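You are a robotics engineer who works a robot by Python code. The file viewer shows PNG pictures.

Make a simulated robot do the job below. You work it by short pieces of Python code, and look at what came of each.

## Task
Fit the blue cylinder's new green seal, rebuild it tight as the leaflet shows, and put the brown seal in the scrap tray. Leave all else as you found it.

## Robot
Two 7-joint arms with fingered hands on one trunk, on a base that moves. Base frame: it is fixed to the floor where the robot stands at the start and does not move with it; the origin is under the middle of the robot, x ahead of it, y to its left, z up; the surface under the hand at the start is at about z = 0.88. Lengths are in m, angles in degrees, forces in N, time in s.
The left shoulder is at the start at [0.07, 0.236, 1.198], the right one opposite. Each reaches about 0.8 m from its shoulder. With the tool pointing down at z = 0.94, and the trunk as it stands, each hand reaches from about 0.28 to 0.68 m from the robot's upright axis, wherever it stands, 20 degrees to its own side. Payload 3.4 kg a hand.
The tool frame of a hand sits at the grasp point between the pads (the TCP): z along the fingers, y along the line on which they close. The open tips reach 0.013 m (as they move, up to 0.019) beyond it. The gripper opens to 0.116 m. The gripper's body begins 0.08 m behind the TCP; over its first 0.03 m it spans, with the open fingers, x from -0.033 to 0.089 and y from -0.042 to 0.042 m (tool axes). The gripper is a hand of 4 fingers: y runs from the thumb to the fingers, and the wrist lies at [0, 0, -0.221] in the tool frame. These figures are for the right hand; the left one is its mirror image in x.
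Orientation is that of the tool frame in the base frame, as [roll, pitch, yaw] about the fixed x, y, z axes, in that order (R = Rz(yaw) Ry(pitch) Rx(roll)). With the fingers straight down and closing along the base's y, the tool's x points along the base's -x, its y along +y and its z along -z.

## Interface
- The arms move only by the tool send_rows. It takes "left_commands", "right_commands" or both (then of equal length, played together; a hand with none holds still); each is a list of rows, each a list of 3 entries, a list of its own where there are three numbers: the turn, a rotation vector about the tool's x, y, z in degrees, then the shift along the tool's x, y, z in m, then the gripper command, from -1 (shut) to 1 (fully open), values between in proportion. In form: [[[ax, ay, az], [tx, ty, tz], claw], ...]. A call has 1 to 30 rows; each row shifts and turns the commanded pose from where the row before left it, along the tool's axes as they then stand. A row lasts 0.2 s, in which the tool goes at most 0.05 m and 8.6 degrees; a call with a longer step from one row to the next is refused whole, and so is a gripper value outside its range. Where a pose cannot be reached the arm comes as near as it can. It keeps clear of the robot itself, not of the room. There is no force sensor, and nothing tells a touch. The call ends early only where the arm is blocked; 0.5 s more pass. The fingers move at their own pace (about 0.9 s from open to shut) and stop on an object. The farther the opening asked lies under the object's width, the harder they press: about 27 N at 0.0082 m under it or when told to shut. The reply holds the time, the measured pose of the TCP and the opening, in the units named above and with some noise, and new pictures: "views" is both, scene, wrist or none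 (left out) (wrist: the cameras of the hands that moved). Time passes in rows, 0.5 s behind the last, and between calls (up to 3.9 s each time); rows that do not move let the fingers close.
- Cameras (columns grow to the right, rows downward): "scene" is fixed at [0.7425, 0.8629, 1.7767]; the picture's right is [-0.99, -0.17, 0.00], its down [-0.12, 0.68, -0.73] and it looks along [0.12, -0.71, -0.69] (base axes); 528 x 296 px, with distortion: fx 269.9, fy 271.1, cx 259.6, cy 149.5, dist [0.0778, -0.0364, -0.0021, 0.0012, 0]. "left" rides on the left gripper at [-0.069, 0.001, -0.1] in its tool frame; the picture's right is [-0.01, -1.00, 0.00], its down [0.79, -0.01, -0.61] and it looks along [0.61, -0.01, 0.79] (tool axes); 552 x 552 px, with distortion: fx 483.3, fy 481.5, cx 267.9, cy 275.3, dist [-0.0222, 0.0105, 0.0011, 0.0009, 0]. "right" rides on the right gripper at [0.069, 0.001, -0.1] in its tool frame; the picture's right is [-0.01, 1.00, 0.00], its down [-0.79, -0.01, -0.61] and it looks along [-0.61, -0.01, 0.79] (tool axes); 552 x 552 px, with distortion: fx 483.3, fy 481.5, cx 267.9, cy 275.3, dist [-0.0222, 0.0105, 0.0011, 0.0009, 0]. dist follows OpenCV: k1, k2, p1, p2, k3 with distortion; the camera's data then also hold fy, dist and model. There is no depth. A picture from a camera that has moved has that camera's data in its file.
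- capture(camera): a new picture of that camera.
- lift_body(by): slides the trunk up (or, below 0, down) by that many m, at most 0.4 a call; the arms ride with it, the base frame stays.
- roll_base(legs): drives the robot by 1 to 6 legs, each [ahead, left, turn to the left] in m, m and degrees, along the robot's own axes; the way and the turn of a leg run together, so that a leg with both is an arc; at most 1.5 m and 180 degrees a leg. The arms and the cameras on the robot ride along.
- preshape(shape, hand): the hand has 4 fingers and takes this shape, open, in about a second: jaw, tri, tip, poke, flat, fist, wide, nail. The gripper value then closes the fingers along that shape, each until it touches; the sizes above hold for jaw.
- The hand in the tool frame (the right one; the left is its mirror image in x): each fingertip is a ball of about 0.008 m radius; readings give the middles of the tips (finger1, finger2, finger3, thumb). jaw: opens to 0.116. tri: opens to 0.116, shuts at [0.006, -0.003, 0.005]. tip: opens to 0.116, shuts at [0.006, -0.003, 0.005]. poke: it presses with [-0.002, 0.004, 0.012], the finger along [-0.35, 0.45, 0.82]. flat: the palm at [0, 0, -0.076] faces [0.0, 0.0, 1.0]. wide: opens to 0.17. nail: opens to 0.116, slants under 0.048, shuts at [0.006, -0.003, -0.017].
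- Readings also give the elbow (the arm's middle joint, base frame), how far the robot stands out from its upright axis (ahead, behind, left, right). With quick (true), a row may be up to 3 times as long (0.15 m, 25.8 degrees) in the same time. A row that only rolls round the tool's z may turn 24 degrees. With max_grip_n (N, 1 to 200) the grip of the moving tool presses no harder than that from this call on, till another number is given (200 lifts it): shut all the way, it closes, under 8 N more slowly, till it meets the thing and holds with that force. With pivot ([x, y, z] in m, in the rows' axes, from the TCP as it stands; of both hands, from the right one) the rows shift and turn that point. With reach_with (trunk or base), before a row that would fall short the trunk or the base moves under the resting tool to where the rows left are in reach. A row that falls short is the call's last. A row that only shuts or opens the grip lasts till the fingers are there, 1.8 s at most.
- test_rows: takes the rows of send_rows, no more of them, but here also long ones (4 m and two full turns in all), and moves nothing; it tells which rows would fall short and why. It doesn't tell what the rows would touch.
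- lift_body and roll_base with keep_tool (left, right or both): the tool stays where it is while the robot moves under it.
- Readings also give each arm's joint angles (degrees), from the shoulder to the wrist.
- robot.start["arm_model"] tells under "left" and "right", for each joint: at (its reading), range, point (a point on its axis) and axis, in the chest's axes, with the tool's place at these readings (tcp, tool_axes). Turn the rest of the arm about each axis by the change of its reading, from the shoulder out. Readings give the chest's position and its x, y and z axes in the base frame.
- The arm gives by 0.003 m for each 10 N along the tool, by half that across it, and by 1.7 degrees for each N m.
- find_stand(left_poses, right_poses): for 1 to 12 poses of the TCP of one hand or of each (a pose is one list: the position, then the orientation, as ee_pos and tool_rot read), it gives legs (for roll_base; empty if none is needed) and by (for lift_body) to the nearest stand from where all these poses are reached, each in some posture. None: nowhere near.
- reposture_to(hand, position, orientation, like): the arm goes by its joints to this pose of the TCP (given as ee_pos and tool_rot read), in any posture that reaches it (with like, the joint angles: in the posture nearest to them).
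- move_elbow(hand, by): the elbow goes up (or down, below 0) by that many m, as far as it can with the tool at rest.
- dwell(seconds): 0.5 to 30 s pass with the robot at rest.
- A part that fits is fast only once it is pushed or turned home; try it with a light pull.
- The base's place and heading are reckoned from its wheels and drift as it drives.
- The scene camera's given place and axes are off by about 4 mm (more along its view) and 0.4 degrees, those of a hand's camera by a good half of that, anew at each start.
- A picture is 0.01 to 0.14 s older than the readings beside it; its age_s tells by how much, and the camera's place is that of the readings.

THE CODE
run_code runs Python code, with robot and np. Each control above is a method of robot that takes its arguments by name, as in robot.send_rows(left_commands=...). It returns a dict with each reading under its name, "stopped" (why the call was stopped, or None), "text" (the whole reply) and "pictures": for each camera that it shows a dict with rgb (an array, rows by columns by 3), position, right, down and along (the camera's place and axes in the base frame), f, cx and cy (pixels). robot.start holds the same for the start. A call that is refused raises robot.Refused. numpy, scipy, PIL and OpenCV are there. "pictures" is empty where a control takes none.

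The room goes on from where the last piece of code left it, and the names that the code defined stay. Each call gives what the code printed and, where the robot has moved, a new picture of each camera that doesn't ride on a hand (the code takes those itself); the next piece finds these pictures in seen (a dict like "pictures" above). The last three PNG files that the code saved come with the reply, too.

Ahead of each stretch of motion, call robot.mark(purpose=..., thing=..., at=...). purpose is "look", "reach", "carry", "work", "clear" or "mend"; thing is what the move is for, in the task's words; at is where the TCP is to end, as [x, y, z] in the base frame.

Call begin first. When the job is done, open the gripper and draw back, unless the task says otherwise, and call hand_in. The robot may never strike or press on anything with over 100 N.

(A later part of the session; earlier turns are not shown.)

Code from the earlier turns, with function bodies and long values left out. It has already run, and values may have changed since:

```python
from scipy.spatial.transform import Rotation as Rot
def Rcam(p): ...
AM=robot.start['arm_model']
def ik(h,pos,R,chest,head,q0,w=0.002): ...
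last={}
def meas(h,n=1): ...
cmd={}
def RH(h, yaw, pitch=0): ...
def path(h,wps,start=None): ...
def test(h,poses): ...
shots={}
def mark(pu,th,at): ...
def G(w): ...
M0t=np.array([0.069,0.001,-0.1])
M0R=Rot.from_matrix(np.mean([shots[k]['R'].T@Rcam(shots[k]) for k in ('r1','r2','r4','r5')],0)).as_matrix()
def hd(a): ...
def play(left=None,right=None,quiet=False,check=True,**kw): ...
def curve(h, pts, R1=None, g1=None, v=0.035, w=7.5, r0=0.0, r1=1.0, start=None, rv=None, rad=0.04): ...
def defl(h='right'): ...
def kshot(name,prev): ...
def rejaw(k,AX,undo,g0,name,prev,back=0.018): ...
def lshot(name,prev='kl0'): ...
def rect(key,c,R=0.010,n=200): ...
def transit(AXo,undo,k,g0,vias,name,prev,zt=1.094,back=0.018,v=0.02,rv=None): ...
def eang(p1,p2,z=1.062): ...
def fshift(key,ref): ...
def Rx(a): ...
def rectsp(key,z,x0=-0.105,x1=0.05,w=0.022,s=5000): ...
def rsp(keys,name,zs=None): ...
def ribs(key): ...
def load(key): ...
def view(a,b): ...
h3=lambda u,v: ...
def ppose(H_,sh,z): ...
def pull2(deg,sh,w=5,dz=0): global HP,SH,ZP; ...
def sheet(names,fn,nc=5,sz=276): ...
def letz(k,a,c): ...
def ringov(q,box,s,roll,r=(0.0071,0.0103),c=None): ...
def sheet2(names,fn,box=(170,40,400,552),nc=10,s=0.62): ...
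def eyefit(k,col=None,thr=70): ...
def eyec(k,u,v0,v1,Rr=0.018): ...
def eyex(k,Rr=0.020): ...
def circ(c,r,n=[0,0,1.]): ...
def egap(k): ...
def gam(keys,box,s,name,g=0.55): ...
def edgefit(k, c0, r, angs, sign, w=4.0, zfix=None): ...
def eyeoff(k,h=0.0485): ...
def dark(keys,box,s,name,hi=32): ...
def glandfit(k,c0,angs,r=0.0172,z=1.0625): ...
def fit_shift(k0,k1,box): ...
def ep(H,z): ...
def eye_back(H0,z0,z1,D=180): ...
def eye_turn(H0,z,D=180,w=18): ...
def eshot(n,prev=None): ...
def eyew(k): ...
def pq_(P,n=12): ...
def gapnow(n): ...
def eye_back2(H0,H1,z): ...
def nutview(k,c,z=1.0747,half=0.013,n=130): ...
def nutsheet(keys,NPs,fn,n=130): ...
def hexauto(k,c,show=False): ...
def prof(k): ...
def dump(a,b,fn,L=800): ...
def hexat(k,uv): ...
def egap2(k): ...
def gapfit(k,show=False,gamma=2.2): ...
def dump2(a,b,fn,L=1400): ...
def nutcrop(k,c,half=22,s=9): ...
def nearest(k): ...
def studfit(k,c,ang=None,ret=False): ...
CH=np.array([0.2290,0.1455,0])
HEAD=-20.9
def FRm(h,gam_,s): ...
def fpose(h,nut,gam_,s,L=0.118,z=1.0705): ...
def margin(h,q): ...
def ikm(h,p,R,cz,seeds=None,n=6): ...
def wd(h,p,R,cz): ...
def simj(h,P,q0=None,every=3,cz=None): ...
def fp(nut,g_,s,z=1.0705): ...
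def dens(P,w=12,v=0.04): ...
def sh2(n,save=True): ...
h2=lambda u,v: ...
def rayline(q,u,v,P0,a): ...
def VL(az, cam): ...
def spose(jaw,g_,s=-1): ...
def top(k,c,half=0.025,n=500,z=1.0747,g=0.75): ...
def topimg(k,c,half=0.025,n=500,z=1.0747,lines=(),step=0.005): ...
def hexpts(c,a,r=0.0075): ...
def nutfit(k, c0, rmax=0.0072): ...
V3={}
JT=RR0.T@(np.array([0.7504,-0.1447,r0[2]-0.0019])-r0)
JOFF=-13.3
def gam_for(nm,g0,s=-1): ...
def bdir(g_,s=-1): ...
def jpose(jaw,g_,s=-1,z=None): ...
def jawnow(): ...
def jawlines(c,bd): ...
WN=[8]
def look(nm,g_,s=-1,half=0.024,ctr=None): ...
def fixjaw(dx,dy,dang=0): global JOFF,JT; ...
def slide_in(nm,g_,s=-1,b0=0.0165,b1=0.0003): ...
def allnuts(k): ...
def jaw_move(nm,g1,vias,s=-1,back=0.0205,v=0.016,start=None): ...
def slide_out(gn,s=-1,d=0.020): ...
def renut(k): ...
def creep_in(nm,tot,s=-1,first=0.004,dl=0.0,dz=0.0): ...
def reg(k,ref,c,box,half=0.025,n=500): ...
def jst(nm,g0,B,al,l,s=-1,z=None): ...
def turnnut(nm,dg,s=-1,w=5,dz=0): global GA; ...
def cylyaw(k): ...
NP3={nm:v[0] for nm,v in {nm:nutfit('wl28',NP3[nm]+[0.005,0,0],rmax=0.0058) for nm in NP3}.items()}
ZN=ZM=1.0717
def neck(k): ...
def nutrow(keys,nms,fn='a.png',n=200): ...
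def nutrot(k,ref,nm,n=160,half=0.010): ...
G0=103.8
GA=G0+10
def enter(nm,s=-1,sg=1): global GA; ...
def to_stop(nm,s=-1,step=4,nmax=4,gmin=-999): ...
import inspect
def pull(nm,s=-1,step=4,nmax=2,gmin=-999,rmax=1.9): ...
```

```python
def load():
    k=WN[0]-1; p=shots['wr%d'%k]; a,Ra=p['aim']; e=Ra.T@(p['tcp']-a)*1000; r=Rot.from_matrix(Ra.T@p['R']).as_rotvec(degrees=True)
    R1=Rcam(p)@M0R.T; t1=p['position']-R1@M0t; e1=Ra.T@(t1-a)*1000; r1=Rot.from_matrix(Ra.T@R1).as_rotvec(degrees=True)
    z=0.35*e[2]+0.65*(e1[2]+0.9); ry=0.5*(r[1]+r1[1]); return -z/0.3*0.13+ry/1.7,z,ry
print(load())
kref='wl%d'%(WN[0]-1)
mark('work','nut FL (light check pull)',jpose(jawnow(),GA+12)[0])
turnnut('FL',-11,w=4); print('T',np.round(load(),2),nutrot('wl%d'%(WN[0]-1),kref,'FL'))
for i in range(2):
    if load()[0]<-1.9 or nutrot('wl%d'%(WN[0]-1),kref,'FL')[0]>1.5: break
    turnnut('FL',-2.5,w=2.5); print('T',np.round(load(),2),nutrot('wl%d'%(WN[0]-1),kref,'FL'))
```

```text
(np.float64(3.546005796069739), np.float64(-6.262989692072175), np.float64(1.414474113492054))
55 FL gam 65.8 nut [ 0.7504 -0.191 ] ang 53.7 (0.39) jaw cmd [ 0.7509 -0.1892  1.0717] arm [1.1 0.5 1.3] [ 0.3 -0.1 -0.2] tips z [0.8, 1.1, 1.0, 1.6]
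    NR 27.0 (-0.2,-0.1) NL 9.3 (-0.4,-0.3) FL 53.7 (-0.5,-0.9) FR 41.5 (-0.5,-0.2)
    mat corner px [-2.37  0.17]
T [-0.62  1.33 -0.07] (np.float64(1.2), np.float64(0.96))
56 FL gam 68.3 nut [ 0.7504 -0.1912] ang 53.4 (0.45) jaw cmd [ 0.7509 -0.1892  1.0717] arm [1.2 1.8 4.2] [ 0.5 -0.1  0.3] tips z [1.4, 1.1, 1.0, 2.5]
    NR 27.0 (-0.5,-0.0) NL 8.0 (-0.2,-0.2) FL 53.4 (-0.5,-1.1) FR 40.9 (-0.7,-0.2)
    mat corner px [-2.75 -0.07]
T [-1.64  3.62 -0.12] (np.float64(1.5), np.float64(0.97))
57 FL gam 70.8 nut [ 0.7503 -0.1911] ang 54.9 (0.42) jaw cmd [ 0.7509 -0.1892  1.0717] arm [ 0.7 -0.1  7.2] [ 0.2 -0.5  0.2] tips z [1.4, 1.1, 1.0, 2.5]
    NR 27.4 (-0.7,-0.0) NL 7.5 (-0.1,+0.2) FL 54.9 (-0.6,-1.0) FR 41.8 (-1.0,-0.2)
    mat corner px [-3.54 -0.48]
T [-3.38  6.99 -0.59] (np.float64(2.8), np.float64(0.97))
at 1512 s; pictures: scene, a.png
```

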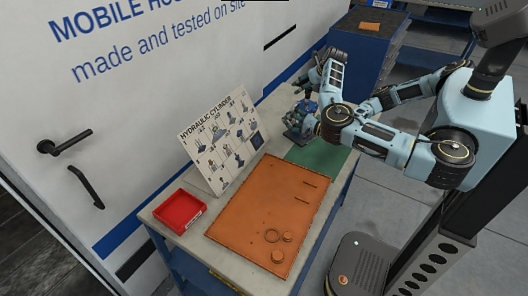

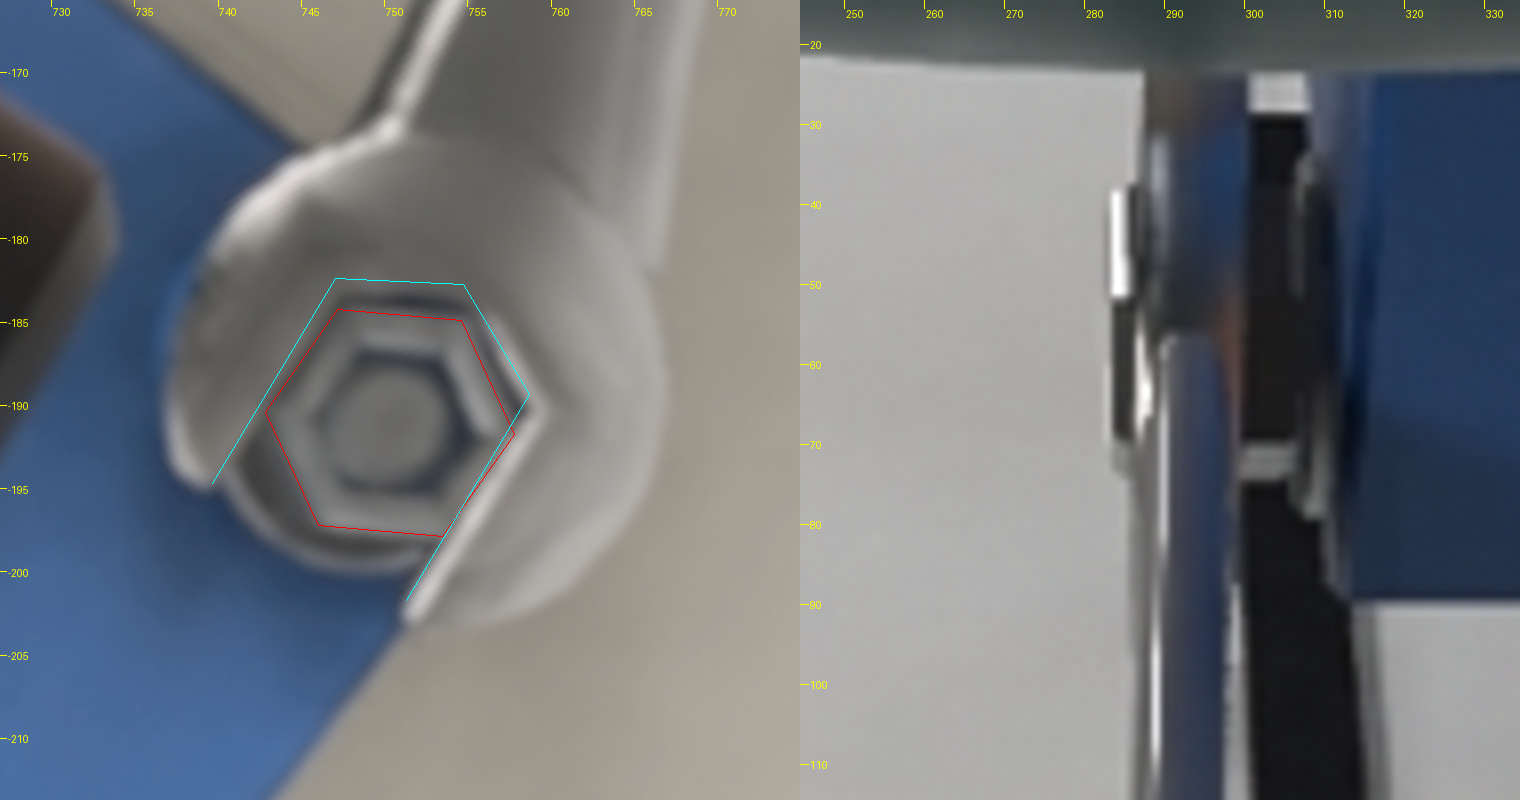

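```python
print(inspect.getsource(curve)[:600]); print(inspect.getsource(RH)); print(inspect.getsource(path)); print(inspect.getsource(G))
V3['FL']=54.5; V3['NR']=27.3; V3['FR']=41.6
G0n=gam_for('NR',159); print(G0n)
P=slide_out(65.5)
Q=jaw_move('NR',G0n+10,[(0.745,-0.128),(0.690,-0.118),(0.640,-0.160)],back=0.0195,start=P[-1],v=0.022)
print(len(P),len(Q))
for p,R,g in P+Q:
    j=p+R@JT; print(j.round(3),round(np.degrees(np.arctan2(R[1,0],R[0,0])),1),{n:round(np.linalg.norm((j-NP3[n])[:2])*1000) for n in NP3})
q=simj('right',P+Q,every=3)
print('turn'); simj('right',[jpose(NP3['NR'],g_) for g_ in np.arange(G0n,80,-5)],q0=q,every=2)
print(np.array(AM['right']['range']))
print('left',cmd['left'][0],cmd['left'][1][:,2],last['left_elbow'] if 'left_elbow' in last else [k for k in last if 'elbow' in k])
```

```text
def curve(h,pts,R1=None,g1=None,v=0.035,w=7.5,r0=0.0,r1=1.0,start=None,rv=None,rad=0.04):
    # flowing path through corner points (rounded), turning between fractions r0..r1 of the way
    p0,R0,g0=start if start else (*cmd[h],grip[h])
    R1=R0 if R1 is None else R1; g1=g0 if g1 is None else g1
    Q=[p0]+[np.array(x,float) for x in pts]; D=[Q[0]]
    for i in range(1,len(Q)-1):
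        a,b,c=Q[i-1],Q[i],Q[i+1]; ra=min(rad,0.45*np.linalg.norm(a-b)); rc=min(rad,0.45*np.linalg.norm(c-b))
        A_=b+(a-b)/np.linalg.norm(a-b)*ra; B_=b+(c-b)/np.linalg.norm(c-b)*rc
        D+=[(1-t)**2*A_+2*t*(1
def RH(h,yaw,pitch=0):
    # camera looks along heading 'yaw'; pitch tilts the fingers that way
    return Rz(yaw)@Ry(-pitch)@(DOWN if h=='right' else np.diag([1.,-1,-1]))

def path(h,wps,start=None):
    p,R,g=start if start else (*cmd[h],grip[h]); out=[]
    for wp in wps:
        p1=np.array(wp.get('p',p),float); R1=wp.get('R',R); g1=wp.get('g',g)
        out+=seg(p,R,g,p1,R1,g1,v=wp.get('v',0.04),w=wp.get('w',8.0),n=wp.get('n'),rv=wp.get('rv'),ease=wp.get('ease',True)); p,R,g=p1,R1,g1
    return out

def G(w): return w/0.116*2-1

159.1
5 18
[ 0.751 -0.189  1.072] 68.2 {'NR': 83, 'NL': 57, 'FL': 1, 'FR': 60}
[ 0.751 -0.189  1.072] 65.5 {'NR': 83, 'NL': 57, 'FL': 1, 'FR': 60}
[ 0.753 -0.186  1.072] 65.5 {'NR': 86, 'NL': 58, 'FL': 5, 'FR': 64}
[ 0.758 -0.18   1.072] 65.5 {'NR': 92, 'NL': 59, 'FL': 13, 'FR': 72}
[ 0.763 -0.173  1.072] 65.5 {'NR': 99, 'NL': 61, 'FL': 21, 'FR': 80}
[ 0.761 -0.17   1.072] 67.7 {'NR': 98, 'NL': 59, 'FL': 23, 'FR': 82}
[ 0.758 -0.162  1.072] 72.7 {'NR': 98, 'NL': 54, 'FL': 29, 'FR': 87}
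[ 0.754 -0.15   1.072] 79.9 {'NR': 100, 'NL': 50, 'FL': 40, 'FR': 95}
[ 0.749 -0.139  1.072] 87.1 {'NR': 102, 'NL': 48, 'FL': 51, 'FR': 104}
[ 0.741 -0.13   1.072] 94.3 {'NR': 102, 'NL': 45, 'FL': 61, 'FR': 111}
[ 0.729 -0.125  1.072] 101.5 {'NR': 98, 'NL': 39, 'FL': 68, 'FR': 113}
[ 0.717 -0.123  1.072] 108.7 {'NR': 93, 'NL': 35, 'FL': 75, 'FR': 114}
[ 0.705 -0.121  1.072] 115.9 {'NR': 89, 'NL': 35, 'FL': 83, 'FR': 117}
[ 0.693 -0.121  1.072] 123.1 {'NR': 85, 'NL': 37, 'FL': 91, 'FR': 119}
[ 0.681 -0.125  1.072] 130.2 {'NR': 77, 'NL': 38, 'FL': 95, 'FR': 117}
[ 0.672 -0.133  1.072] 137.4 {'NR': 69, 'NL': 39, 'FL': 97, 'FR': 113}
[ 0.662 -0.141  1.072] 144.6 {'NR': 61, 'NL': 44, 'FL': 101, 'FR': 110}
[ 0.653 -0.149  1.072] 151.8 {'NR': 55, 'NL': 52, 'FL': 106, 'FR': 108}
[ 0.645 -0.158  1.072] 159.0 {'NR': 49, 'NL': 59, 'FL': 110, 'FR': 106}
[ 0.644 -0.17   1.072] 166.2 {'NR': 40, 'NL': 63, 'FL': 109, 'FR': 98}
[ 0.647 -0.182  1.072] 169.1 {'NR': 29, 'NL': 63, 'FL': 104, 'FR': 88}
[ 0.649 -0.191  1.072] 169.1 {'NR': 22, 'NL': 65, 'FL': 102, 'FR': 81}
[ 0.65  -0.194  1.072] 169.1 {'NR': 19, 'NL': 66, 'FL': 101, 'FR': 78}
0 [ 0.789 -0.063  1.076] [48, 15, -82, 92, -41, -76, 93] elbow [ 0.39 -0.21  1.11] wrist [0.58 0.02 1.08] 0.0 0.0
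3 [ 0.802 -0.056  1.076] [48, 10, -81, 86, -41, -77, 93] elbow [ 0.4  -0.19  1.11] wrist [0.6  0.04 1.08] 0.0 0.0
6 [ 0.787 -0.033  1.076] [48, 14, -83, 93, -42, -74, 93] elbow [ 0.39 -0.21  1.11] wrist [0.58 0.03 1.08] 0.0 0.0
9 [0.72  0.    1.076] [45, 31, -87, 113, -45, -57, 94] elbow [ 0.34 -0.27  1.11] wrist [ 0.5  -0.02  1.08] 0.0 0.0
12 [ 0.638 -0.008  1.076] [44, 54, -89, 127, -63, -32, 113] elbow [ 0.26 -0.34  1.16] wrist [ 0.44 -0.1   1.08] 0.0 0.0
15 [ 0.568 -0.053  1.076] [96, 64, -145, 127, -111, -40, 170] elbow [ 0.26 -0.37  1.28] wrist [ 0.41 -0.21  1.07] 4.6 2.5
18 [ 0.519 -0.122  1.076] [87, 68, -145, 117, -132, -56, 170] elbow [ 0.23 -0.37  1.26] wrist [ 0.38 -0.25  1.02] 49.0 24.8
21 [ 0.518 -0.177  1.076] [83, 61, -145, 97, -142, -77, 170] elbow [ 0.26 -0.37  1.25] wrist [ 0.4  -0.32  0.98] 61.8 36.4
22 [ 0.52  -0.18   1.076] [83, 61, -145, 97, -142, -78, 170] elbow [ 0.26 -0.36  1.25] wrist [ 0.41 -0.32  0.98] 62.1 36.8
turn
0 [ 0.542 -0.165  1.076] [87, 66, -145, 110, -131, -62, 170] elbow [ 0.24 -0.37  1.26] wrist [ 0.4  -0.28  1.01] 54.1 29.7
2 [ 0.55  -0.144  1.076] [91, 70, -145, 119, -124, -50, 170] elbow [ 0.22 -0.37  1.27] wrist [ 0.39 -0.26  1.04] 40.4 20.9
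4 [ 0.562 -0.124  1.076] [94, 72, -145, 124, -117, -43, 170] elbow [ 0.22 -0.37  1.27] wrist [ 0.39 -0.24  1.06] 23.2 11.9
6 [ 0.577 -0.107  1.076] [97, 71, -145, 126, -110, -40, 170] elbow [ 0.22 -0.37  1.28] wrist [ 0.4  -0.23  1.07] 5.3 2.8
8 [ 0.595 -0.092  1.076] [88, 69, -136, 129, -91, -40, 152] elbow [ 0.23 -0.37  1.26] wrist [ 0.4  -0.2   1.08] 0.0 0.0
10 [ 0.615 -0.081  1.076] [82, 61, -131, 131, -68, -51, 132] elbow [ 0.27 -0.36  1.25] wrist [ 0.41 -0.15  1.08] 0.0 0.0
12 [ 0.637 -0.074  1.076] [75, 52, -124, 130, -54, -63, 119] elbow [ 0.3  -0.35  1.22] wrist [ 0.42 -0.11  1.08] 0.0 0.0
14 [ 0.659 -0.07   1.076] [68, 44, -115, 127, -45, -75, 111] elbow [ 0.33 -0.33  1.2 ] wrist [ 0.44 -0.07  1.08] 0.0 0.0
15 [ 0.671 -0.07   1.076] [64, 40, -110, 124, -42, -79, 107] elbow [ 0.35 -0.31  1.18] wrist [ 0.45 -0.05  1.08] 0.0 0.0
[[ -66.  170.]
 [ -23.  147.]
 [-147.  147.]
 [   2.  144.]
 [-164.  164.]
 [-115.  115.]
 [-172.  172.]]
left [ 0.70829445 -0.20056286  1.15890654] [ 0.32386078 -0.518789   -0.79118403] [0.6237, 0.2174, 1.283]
at 1512 s; pictures: none, as the robot has not moved
```

```python
test('right',P+Q)
def jp(jaw,g_,s,z=None):
    R=FRm('right',g_,s); J=JT*np.array([1,1,1]); return (np.r_[jaw[:2],ZM if z is None else z]-R@J,R,-1.0)
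cz=last['chest position'][2]
for nm,s,gs in [('NR',1,range(200,300,10)),('FR',1,range(200,310,10)),('NR',-1,range(70,190,10))]:
    print(nm,s)
    for g_ in gs:
        p,R,_=jp(NP3[nm],g_,s); out=[]
        for q0 in ([50,30,-80,100,-45,-60,-87 if s==1 else 93],[50,30,-80,100,135,60,93 if s==1 else -87],[40,40,-60,100,0,30,0],[40,40,-60,100,0,-30,0]):
            q,e,ea=ik('right',p,R,np.array(last['chest position']),HEAD,np.array(q0,float))
            if e<0.0005 and ea<0.3: out.append((round(margin('right',q)),q.round().astype(int).tolist()))
        print('  ',g_,out[:3])
```

```text
every row is in reach
right fingertips at the last pose, as now bent (base frame): [[0.501, -0.175, 1.079], [0.538, -0.183, 1.082], [0.538, -0.183, 1.069], [0.502, -0.175, 1.072]]
NR 1
   200 [(12, [2, 22, -48, 119, -76, -103, -103]), (12, [2, 22, -48, 119, 104, 103, 77]), (2, [12, 29, -59, 119, -68, -113, -100])]
   210 [(18, [2, 35, -49, 125, -67, -97, -98]), (17, [3, 36, -50, 125, 114, 98, 83]), (5, [20, 44, -68, 125, -55, -110, -90])]
   220 [(15, [8, 51, -55, 129, -56, -92, -88]), (15, [8, 51, -55, 129, 124, 92, 92]), (14, [28, 56, -75, 129, -48, -101, -81])]
   230 [(14, [15, 64, -61, 130, -50, -82, -78]), (14, [15, 64, -61, 130, 130, 82, 102]), (14, [24, 65, -71, 130, -48, -85, -75])]
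   240 [(16, [21, 73, -66, 128, -50, -69, -68]), (16, [22, 73, -67, 128, 130, 69, 112]), (16, [24, 73, -68, 128, -50, -70, -67])]
   250 [(21, [29, 78, -72, 123, -55, -55, -57]), (21, [29, 78, -71, 123, 125, 55, 123]), (21, [25, 77, -67, 123, -55, -55, -58])]
   260 [(28, [22, 78, -60, 116, -67, -40, -45]), (28, [16, 77, -53, 116, 113, 38, 134]), (28, [24, 78, -63, 116, -67, -40, -44])]
   270 [(38, [40, 77, -76, 106, -87, -32, -21]), (13, [38, 77, -73, 106, 92, 31, 159]), (38, [19, 75, -51, 106, -91, -27, -21])]
   280 [(40, [35, 72, -65, 96, -124, -26, 14]), (48, [2, 53, -15, 96, -20, 19, -109]), (43, [41, 73, -72, 96, -121, -28, 12])]
   290 [(28, [64, 67, -96, 83, -136, -38, 32]), (61, [16, 51, -23, 83, -25, 33, -103]), (61, [12, 45, -14, 83, -41, 37, -94])]
FR 1
   200 [(14, [12, 24, -48, 111, -66, -101, -100]), (12, [14, 26, -50, 111, 116, 103, 81]), (4, [23, 31, -60, 111, -56, -111, -95])]
   210 [(23, [10, 35, -46, 117, -59, -92, -96]), (23, [10, 35, -47, 117, 121, 92, 84]), (9, [32, 45, -72, 117, -44, -106, -85])]
   220 [(24, [11, 47, -48, 120, -51, -83, -89]), (24, [13, 48, -50, 120, 129, 84, 91]), (21, [36, 56, -76, 120, -41, -94, -78])]
   230 [(24, [21, 60, -58, 120, -45, -74, -78]), (24, [19, 60, -56, 120, 135, 73, 101]), (24, [30, 63, -69, 120, -43, -77, -74])]
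   240 [(27, [25, 68, -61, 117, -46, -60, -69]), (27, [25, 67, -61, 117, 134, 60, 111]), (27, [30, 68, -66, 117, -46, -61, -68])]
   250 [(33, [28, 71, -62, 111, -53, -45, -58]), (33, [24, 70, -58, 111, 127, 44, 121]), (33, [30, 71, -64, 111, -53, -46, -58])]
   260 [(41, [33, 71, -65, 103, -69, -32, -41]), (33, [33, 71, -64, 103, 111, 32, 139]), (41, [30, 71, -61, 103, -69, -31, -41])]
   270 [(52, [33, 67, -59, 92, -105, -21, -6]), (2, [64, 70, -98, 92, 90, 32, 170]), (47, [21, 63, -42, 92, -117, -16, 0])]
   280 [(29, [51, 64, -77, 79, -135, -28, 29]), (65, [19, 49, -24, 79, -24, 24, -105]), (21, [44, 63, -67, 79, -143, -27, 33])]
   290 [(25, [70, 55, -103, 62, -139, -44, 43]), (60, [32, 44, -30, 62, -30, 42, -102]), (60, [36, 48, -41, 62, -17, 40, -108])]
   300 [(35, [50, 36, -43, 37, -26, 61, -106]), (13, [49, 36, -40, 37, 151, -61, 75]), (35, [47, 33, -30, 37, -40, 63, -102])]
NR -1
   70 [(31, [41, 28, -84, 113, -47, -81, 90]), (30, [41, 28, -84, 113, 134, 82, -90]), (21, [-9, -2, -36, 113, 108, 36, -119])]
   80 [(23, [39, 38, -85, 121, -48, -71, 93]), (23, [39, 38, -85, 121, 132, 71, -87]), (9, [-24, -14, -23, 121, -27, -12, 5])]
   90 [(17, [39, 49, -86, 127, -51, -60, 98]), (17, [39, 49, -86, 127, 129, 60, -82]), (17, [-22, 4, -23, 127, -9, -15, 3])]
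   100 [(13, [40, 59, -88, 131, -58, -47, 108]), (14, [41, 59, -88, 130, 122, 47, -72]), (13, [-20, 25, -23, 131, 0, -12, 14])]
   110 [(13, [41, 68, -88, 131, -74, -34, 125]), (13, [42, 68, -88, 131, 106, 34, -54]), (13, [-2, 59, -41, 131, 107, 15, -68])]
   120 [(14, [46, 75, -91, 129, -103, -27, 158]), (16, [45, 75, -90, 128, 76, 27, -22]), (16, [10, 72, -53, 128, 63, 18, -14])]
   130 [(21, [51, 79, -93, 123, 42, 30, 14]), (21, [22, 78, -63, 123, 31, 27, 23]), (21, [22, 78, -62, 123, 31, 27, 23])]
   140 [(28, [55, 80, -94, 116, 20, 41, 38]), (28, [32, 80, -69, 116, 13, 40, 43]), (28, [32, 80, -69, 116, 13, 40, 43])]
   150 [(38, [54, 78, -90, 106, 7, 54, 51]), (38, [37, 78, -70, 106, 1, 54, 55]), (38, [35, 77, -68, 106, 1, 54, 56])]
   160 [(46, [39, 73, -68, 95, -7, 69, 63]), (2, [18, 68, -41, 95, 162, -71, -109]), (46, [42, 73, -72, 95, -6, 69, 62])]
   170 [(30, [48, 66, -73, 82, -11, 85, 66]), (2, [36, 64, -57, 82, 162, -86, -109]), (30, [47, 66, -72, 82, -12, 85, 67])]
   180 [(15, [57, 58, -80, 67, -14, 100, 66]), (3, [50, 57, -69, 67, 161, -101, -110]), (14, [57, 58, -80, 67, -14, 101, 66])]
at 1512 s; pictures: scene
```

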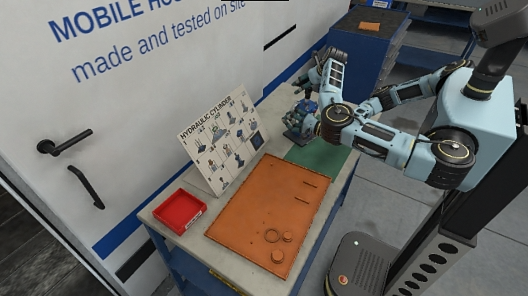

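```python
G0=G0n
P=slide_out(65.5)
Q=jaw_move('NR',G0+10,[(0.750,-0.125,1.088),(0.690,-0.110,1.090),(0.630,-0.150,1.086),(0.636,-0.189,1.0717)],back=0.0205,start=P[-1],v=0.022)
print(len(P+Q)); test('right',P+Q)
mark('clear','nut FL',P[-1][0]); play(right=P,quiet=True); defl()
mark('reach','nut NR',Q[-1][0]); play(right=Q); GA=G0+10
print(last['right_joint angles'])
renut_k=WN[0]; look('NR',GA); allnuts('wl%d'%(WN[0]-1))
```

```text
23
every row is in reach
right fingertips at the last pose, as now bent (base frame): [[0.5, -0.175, 1.079], [0.537, -0.183, 1.082], [0.537, -0.183, 1.069], [0.501, -0.175, 1.072]]
  tool-frame err mm [0.2 0.5 1.5] deg [-0.2  0.2  0.4] tips y [3.1, 5.3, -7.7, -3.9] z [1.4, 1.1, 1.0, 2.5]
right pos [ 0.5182 -0.1813  1.0765] err mm [-0.4 -1.5  0.8] deg [ 0.  -0.   0.3] w 0.0064 q [12.9, 57.7, -25.2, 89.3, -31.3, 87.5, 80.9] t 1518.3
[12.9, 57.7, -25.2, 89.3, -31.3, 87.5, 80.9]
58 NR gam 169.1 nut [ 0.6685 -0.2011] ang 27.2 (0.53) jaw cmd [ 0.6496 -0.1938  1.0717] arm [ 0.2  0.8 -1.5] [-0.   0.3  0. ] tips z [1.6, 1.1, 1.0, 1.4]
    NR 27.2 (+0.1,+0.6) NL 8.2 (+0.5,+0.4) FL 52.2 (+0.0,-0.2) FR 41.3 (+0.0,+0.4)
    mat corner px [-1.51  0.03]
at 1518 s; pictures: scene, a.png
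```

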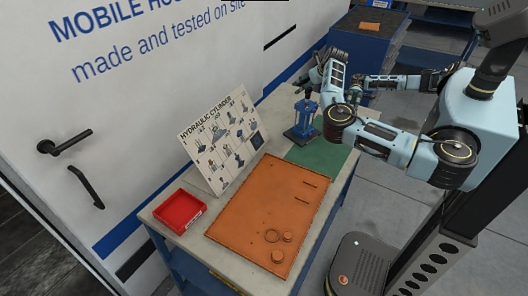

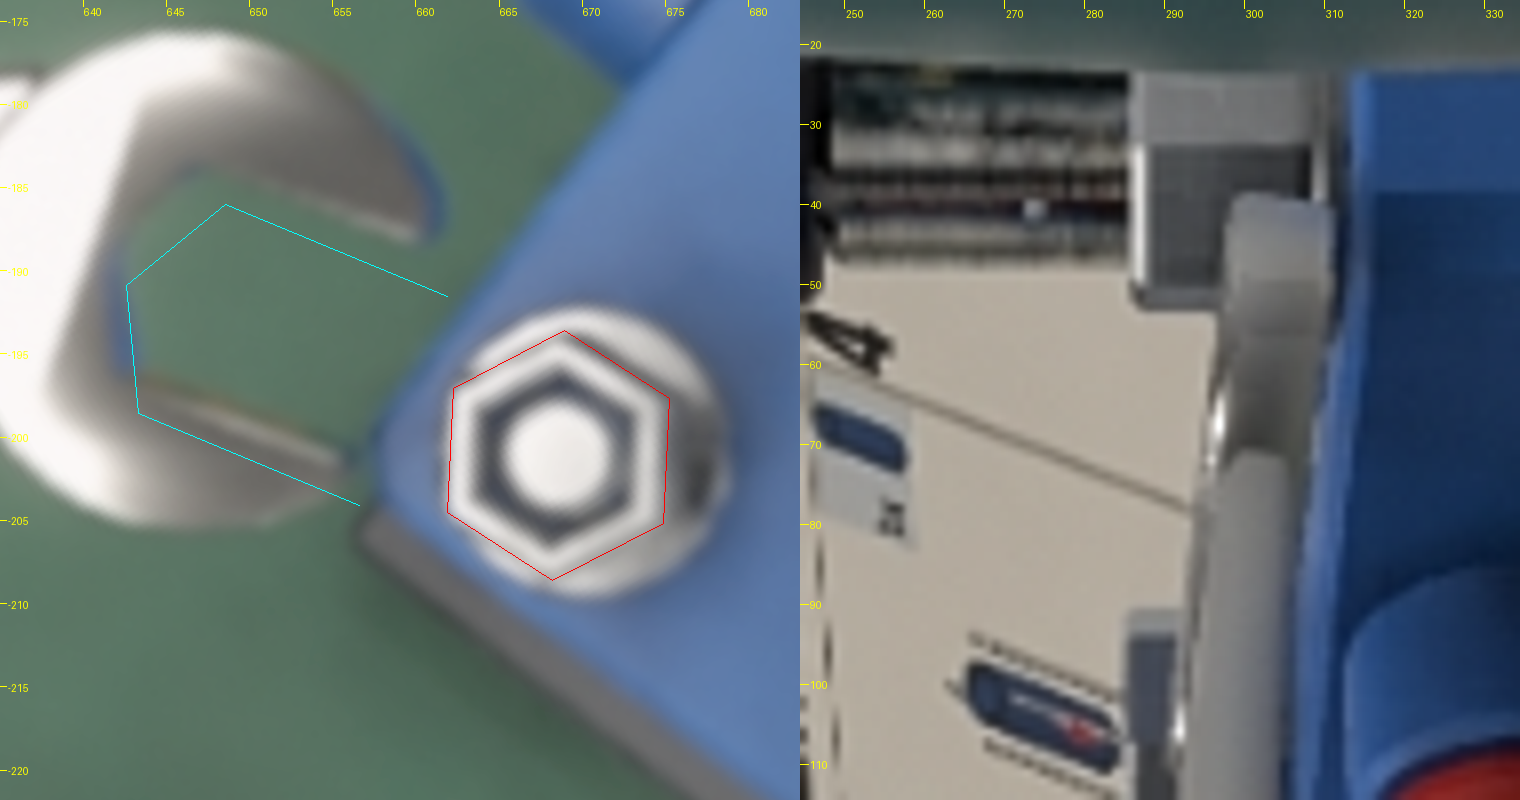

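```python
renut('wl58'); NP3['NR']=nutfit('wl58',NP3['NR'],0.0058)[0]
fixjaw(-1.9,2.3,2.3); JT=JT+cmd['right'][1].T@np.array([0,0,-0.0021])
j=jawnow(); print(j,JT,JOFF)
topimg('wl58',j,0.018,900,z=1.0718,lines=jawlines(j,bdir(GA))).save('a.png')
```

```text
nuts shift [0.1 0.4 0. ]
[ 0.64765669 -0.19148098  1.0696    ] [-0.12888911 -0.0061      0.01294967] -9.5
at 1518 s; pictures: a.png
```

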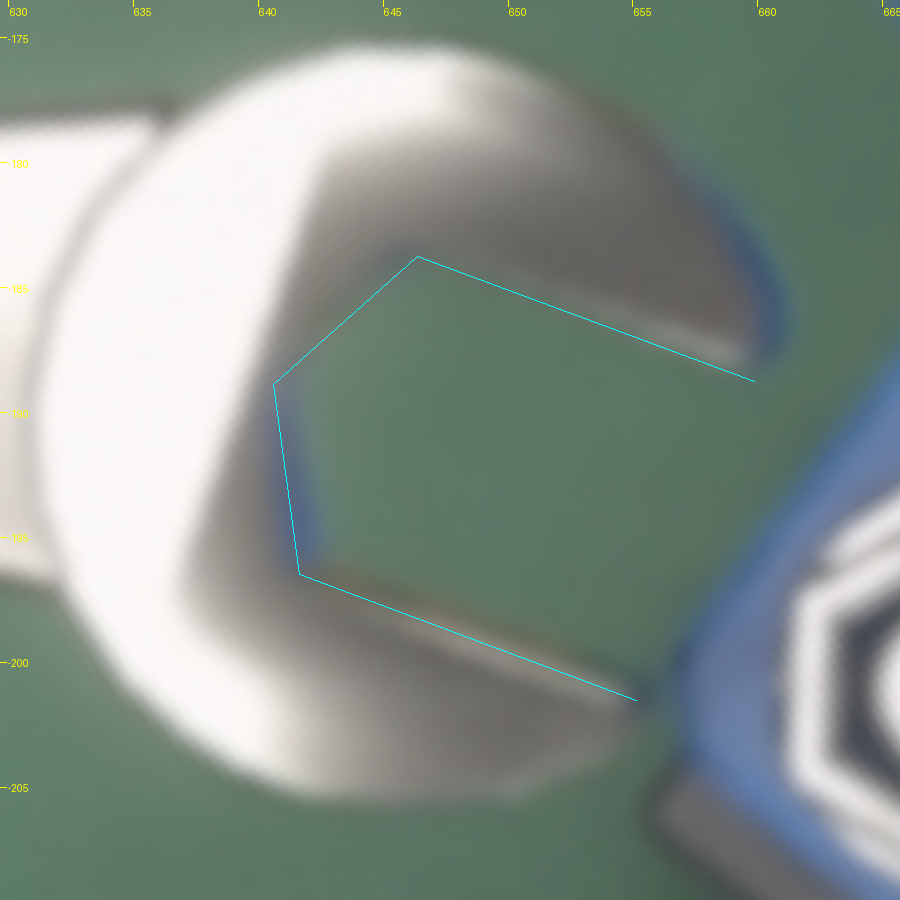

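```python
fixjaw(0,0.15)
G0=gam_for('NR',159); print(G0)
P=[jst('NR',G0,19.5,10.5,-0.4),jst('NR',G0,16.5,10,-0.4),jst('NR',G0,14.2,10,-0.4)]
play(right=P,quiet=True); GA=G0+10
look('NR',GA,half=0.017,ctr=NP3['NR']+0.006*hd(160))
```

```text
156.8
59 NR gam 166.8 nut [ 0.6693 -0.201 ] ang 26.8 (0.51) jaw cmd [ 0.6553 -0.196   1.0717] arm [ 0.5  0.6 -0.8] [-0.2 -0.1  0.3] tips z [1.6, 1.1, 1.0, 1.4]
at 1519 s; pictures: scene, a.png
```

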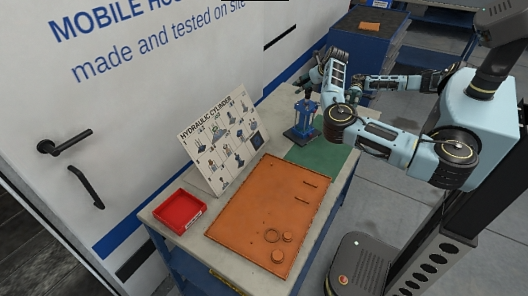

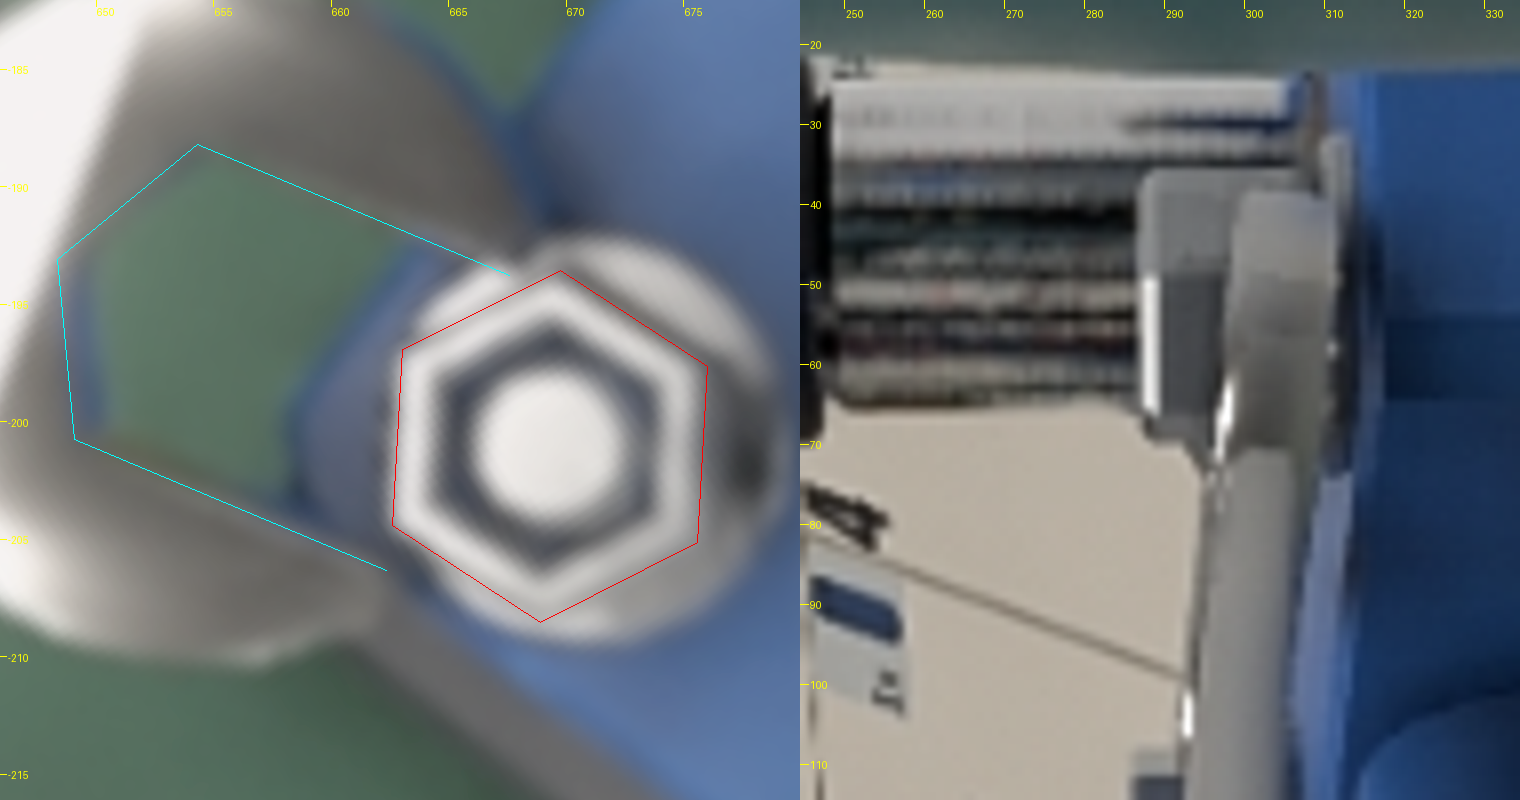

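```python
JT=JT+cmd['right'][1].T@np.array([0,0,-0.0026]); fixjaw(-0.45,0.2)
play(right=[jst('NR',G0,14.2,10,-0.4)],quiet=True)
look('NR',GA,half=0.017,ctr=NP3['NR']+0.006*hd(160))
```

```text
60 NR gam 166.8 nut [ 0.6692 -0.201 ] ang 26.9 (0.51) jaw cmd [ 0.6553 -0.196   1.0717] arm [ 1.7  0.4 -1.2] [-0.1 -0.   0.5] tips z [1.6, 1.1, 1.0, 1.4]
at 1520 s; pictures: scene, a.png
```

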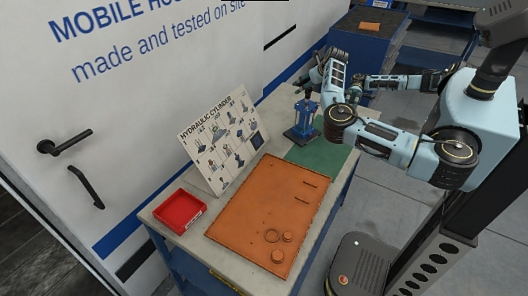

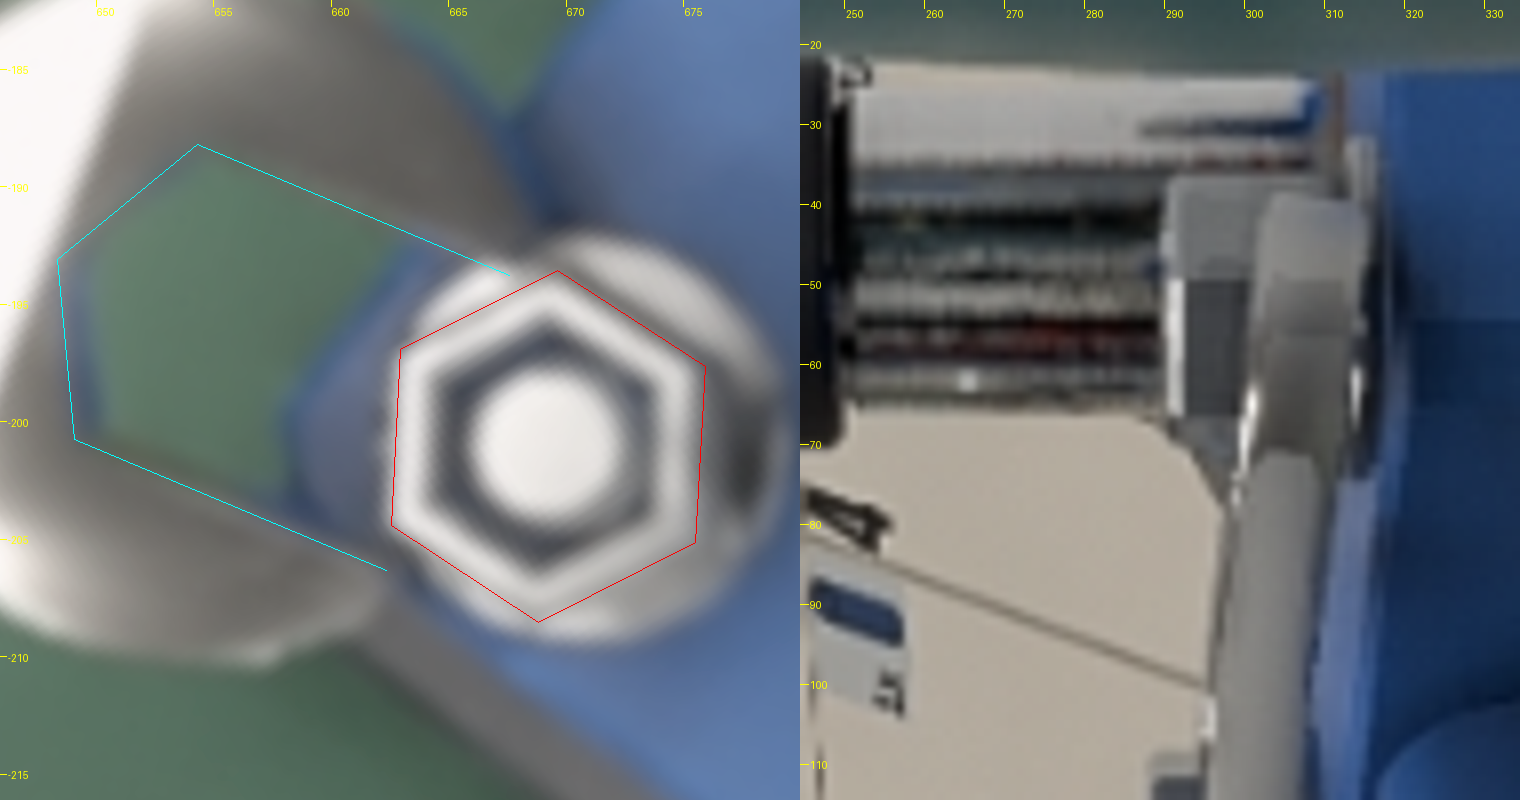

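```python
play(right=[jst('NR',G0,16.4,10,-0.4)],quiet=True); defl()
look('NR',GA,half=0.017,ctr=NP3['NR']+0.006*hd(160))
```

```text
tool-frame err mm [-0.5  0.5 -1.2] deg [-0.1 -0.1  0.5] tips y [2.8, 5.3, -7.7, -3.3] z [1.6, 1.1, 1.0, 1.4]
61 NR gam 166.8 nut [ 0.6686 -0.2011] ang 27.2 (0.52) jaw cmd [ 0.6533 -0.1951  1.0717] arm [-0.5  0.5 -1.2] [-0.1 -0.1  0.5] tips z [1.6, 1.1, 1.0, 1.4]
at 1521 s; pictures: scene, a.png
```

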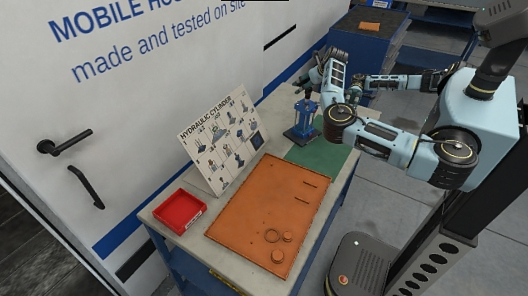

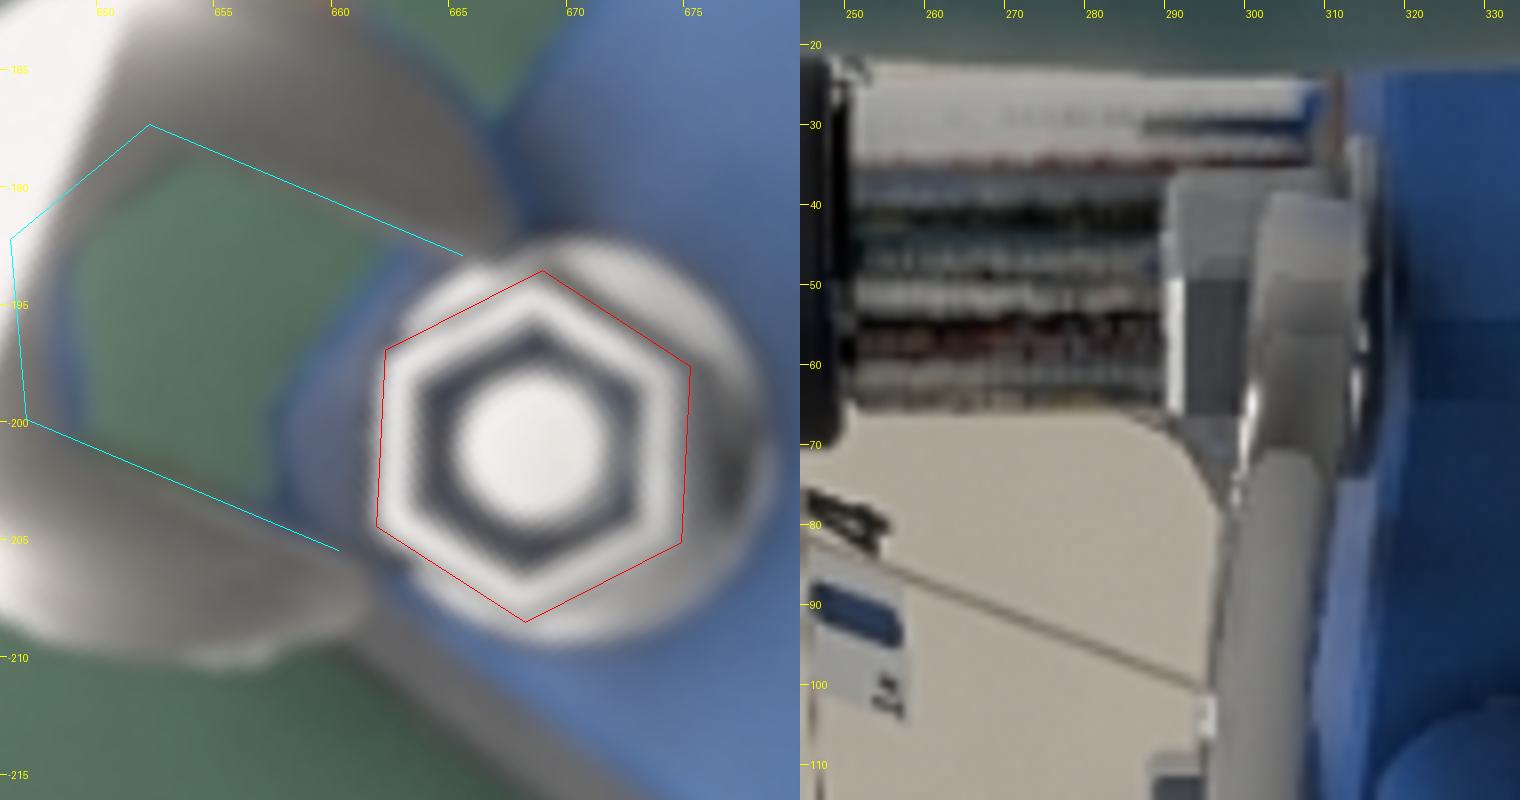

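```python
mark('mend','spanner jaw caught at the washer of nut NR',jst('NR',G0,19,10,-0.4)[0])
play(right=[jst('NR',G0,19.2,10,-0.4)],quiet=True); defl()
look('NR',GA,half=0.017,ctr=NP3['NR']+0.008*hd(160))
```

```text
tool-frame err mm [-0.3  1.6 -0. ] deg [-0.1 -0.   0.2] tips y [2.4, 5.3, -7.7, -3.3] z [1.4, 1.1, 1.0, 1.4]
62 NR gam 166.8 nut [ 0.6685 -0.2012] ang 27.3 (0.50) jaw cmd [ 0.6507 -0.1941  1.0717] arm [-0.3  1.6 -0. ] [-0.1 -0.   0.2] tips z [1.4, 1.1, 1.0, 1.4]
at 1521 s; pictures: scene, a.png
```

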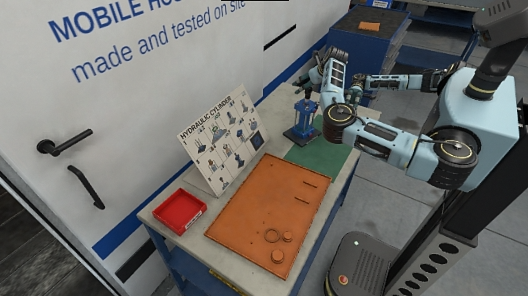

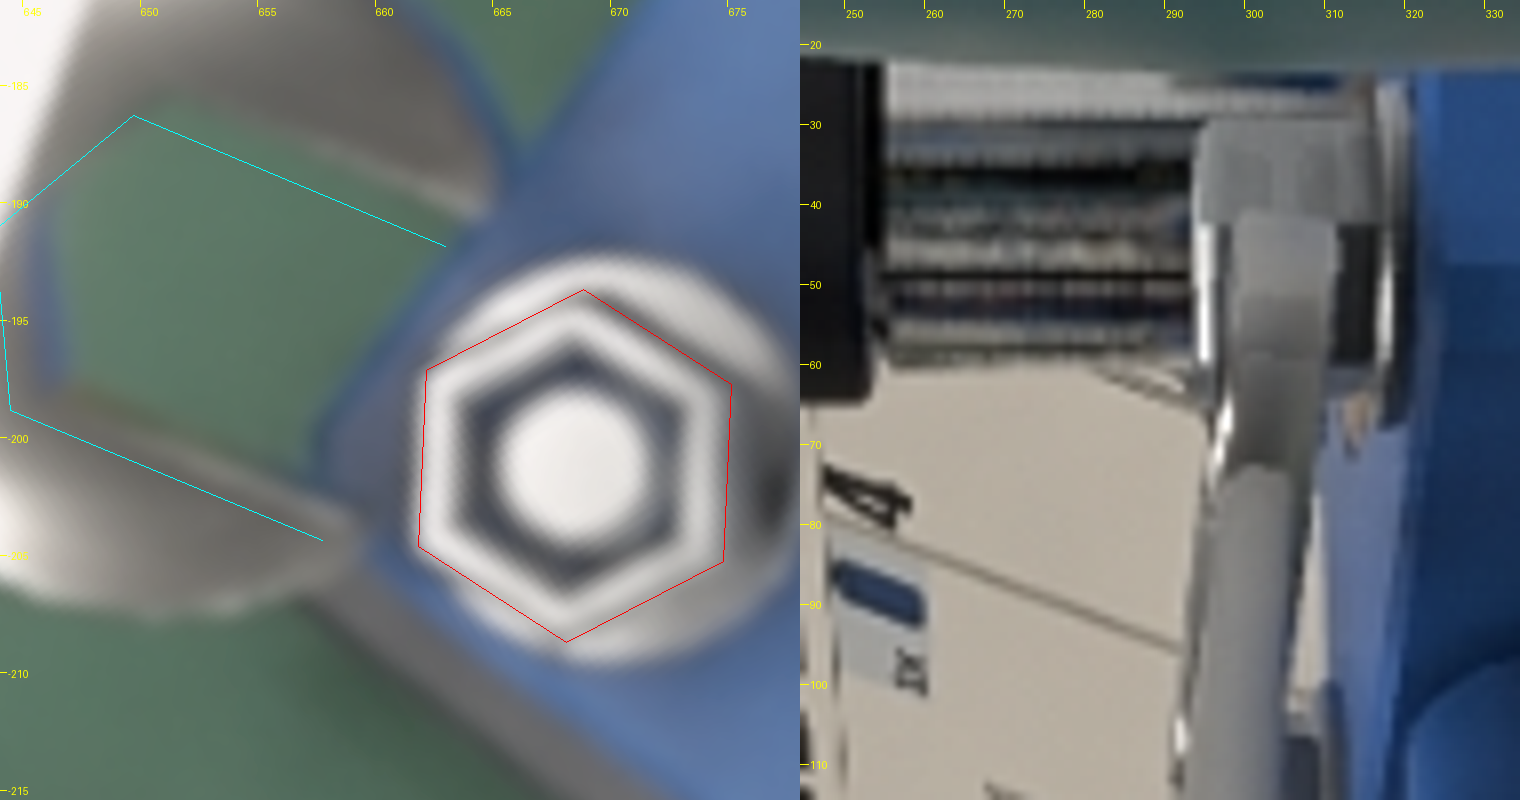

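```python
fixjaw(0.8,1.05,0.0); JT=JT+cmd['right'][1].T@np.array([0,0,0.0003])
mark('reach','nut NR',jst('NR',G0,0.9,-1,0)[0])
play(right=[jst('NR',G0,16.8,10,-0.4),jst('NR',G0,14.2,10,-0.4)],quiet=True)
look('NR',GA,half=0.017,ctr=NP3['NR']+0.006*hd(160))
```

```text
63 NR gam 166.8 nut [ 0.6686 -0.2012] ang 27.4 (0.54) jaw cmd [ 0.6553 -0.196   1.0717] arm [ 0.3 -0.1 -1.6] [-0.2 -0.1  0.3] tips z [1.4, 1.1, 1.0, 1.4]
at 1522 s; pictures: scene, a.png
```

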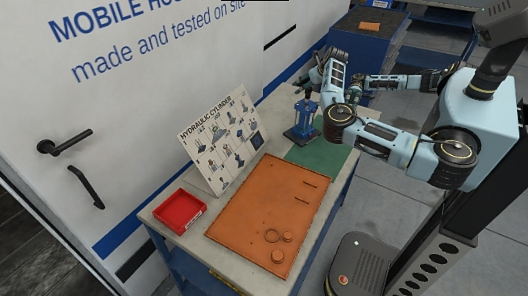

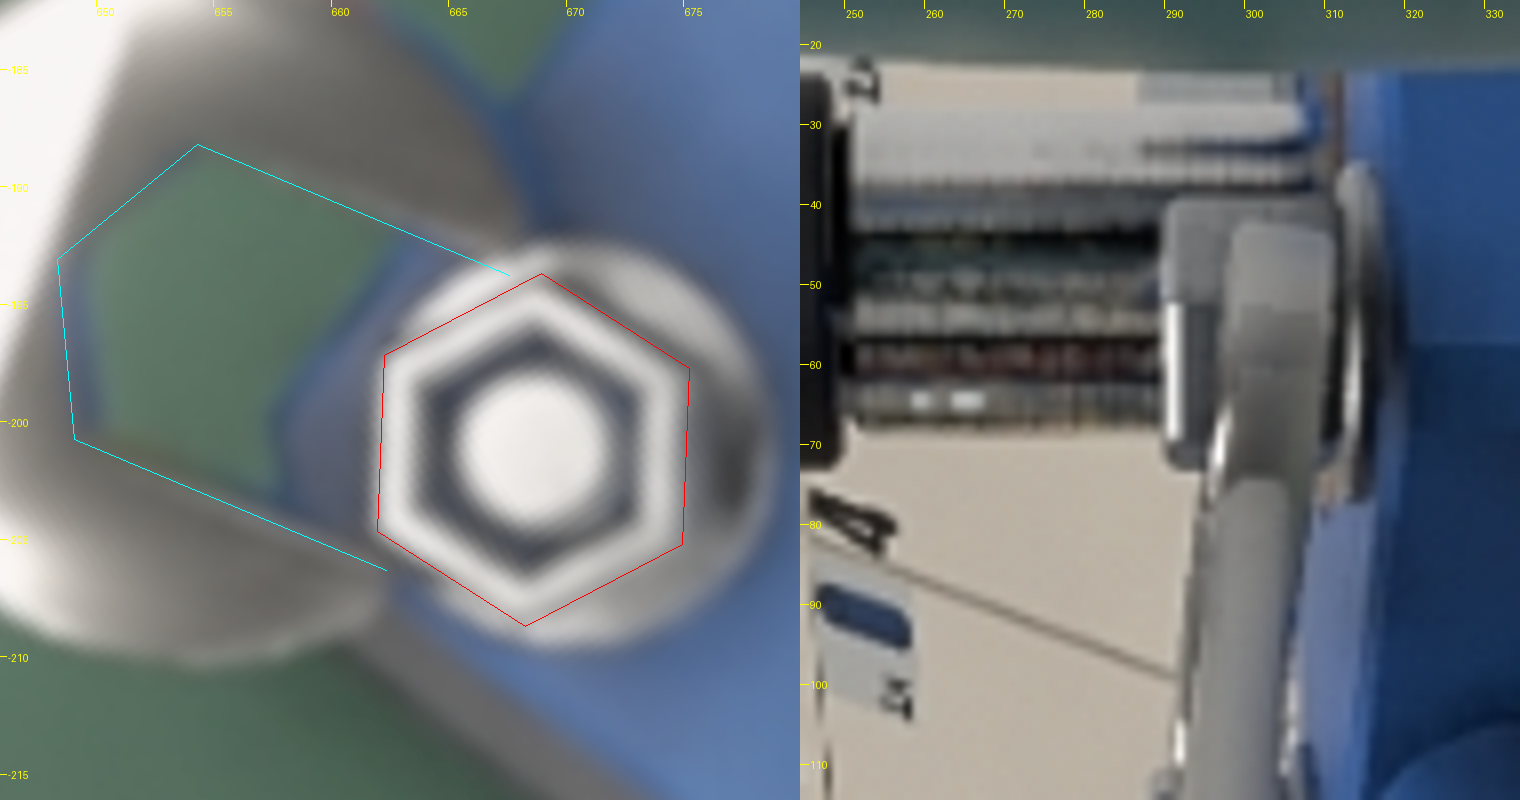

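```python
JT=JT+cmd['right'][1].T@np.array([0,0,-0.001])
ok=enter('NR',-1,1); print(ok)
```

```text
mid [ 0.4  0.1 -0.7]
64 NR gam 155.8 nut [ 0.6688 -0.2013] ang 27.7 (0.55) jaw cmd [ 0.6678 -0.2006  1.0717] arm [ 1.3  1.  -0.3] [0.3 0.2 0.1] tips z [1.4, 1.1, 1.0, 1.4]
True
at 1525 s; pictures: scene, a.png
```

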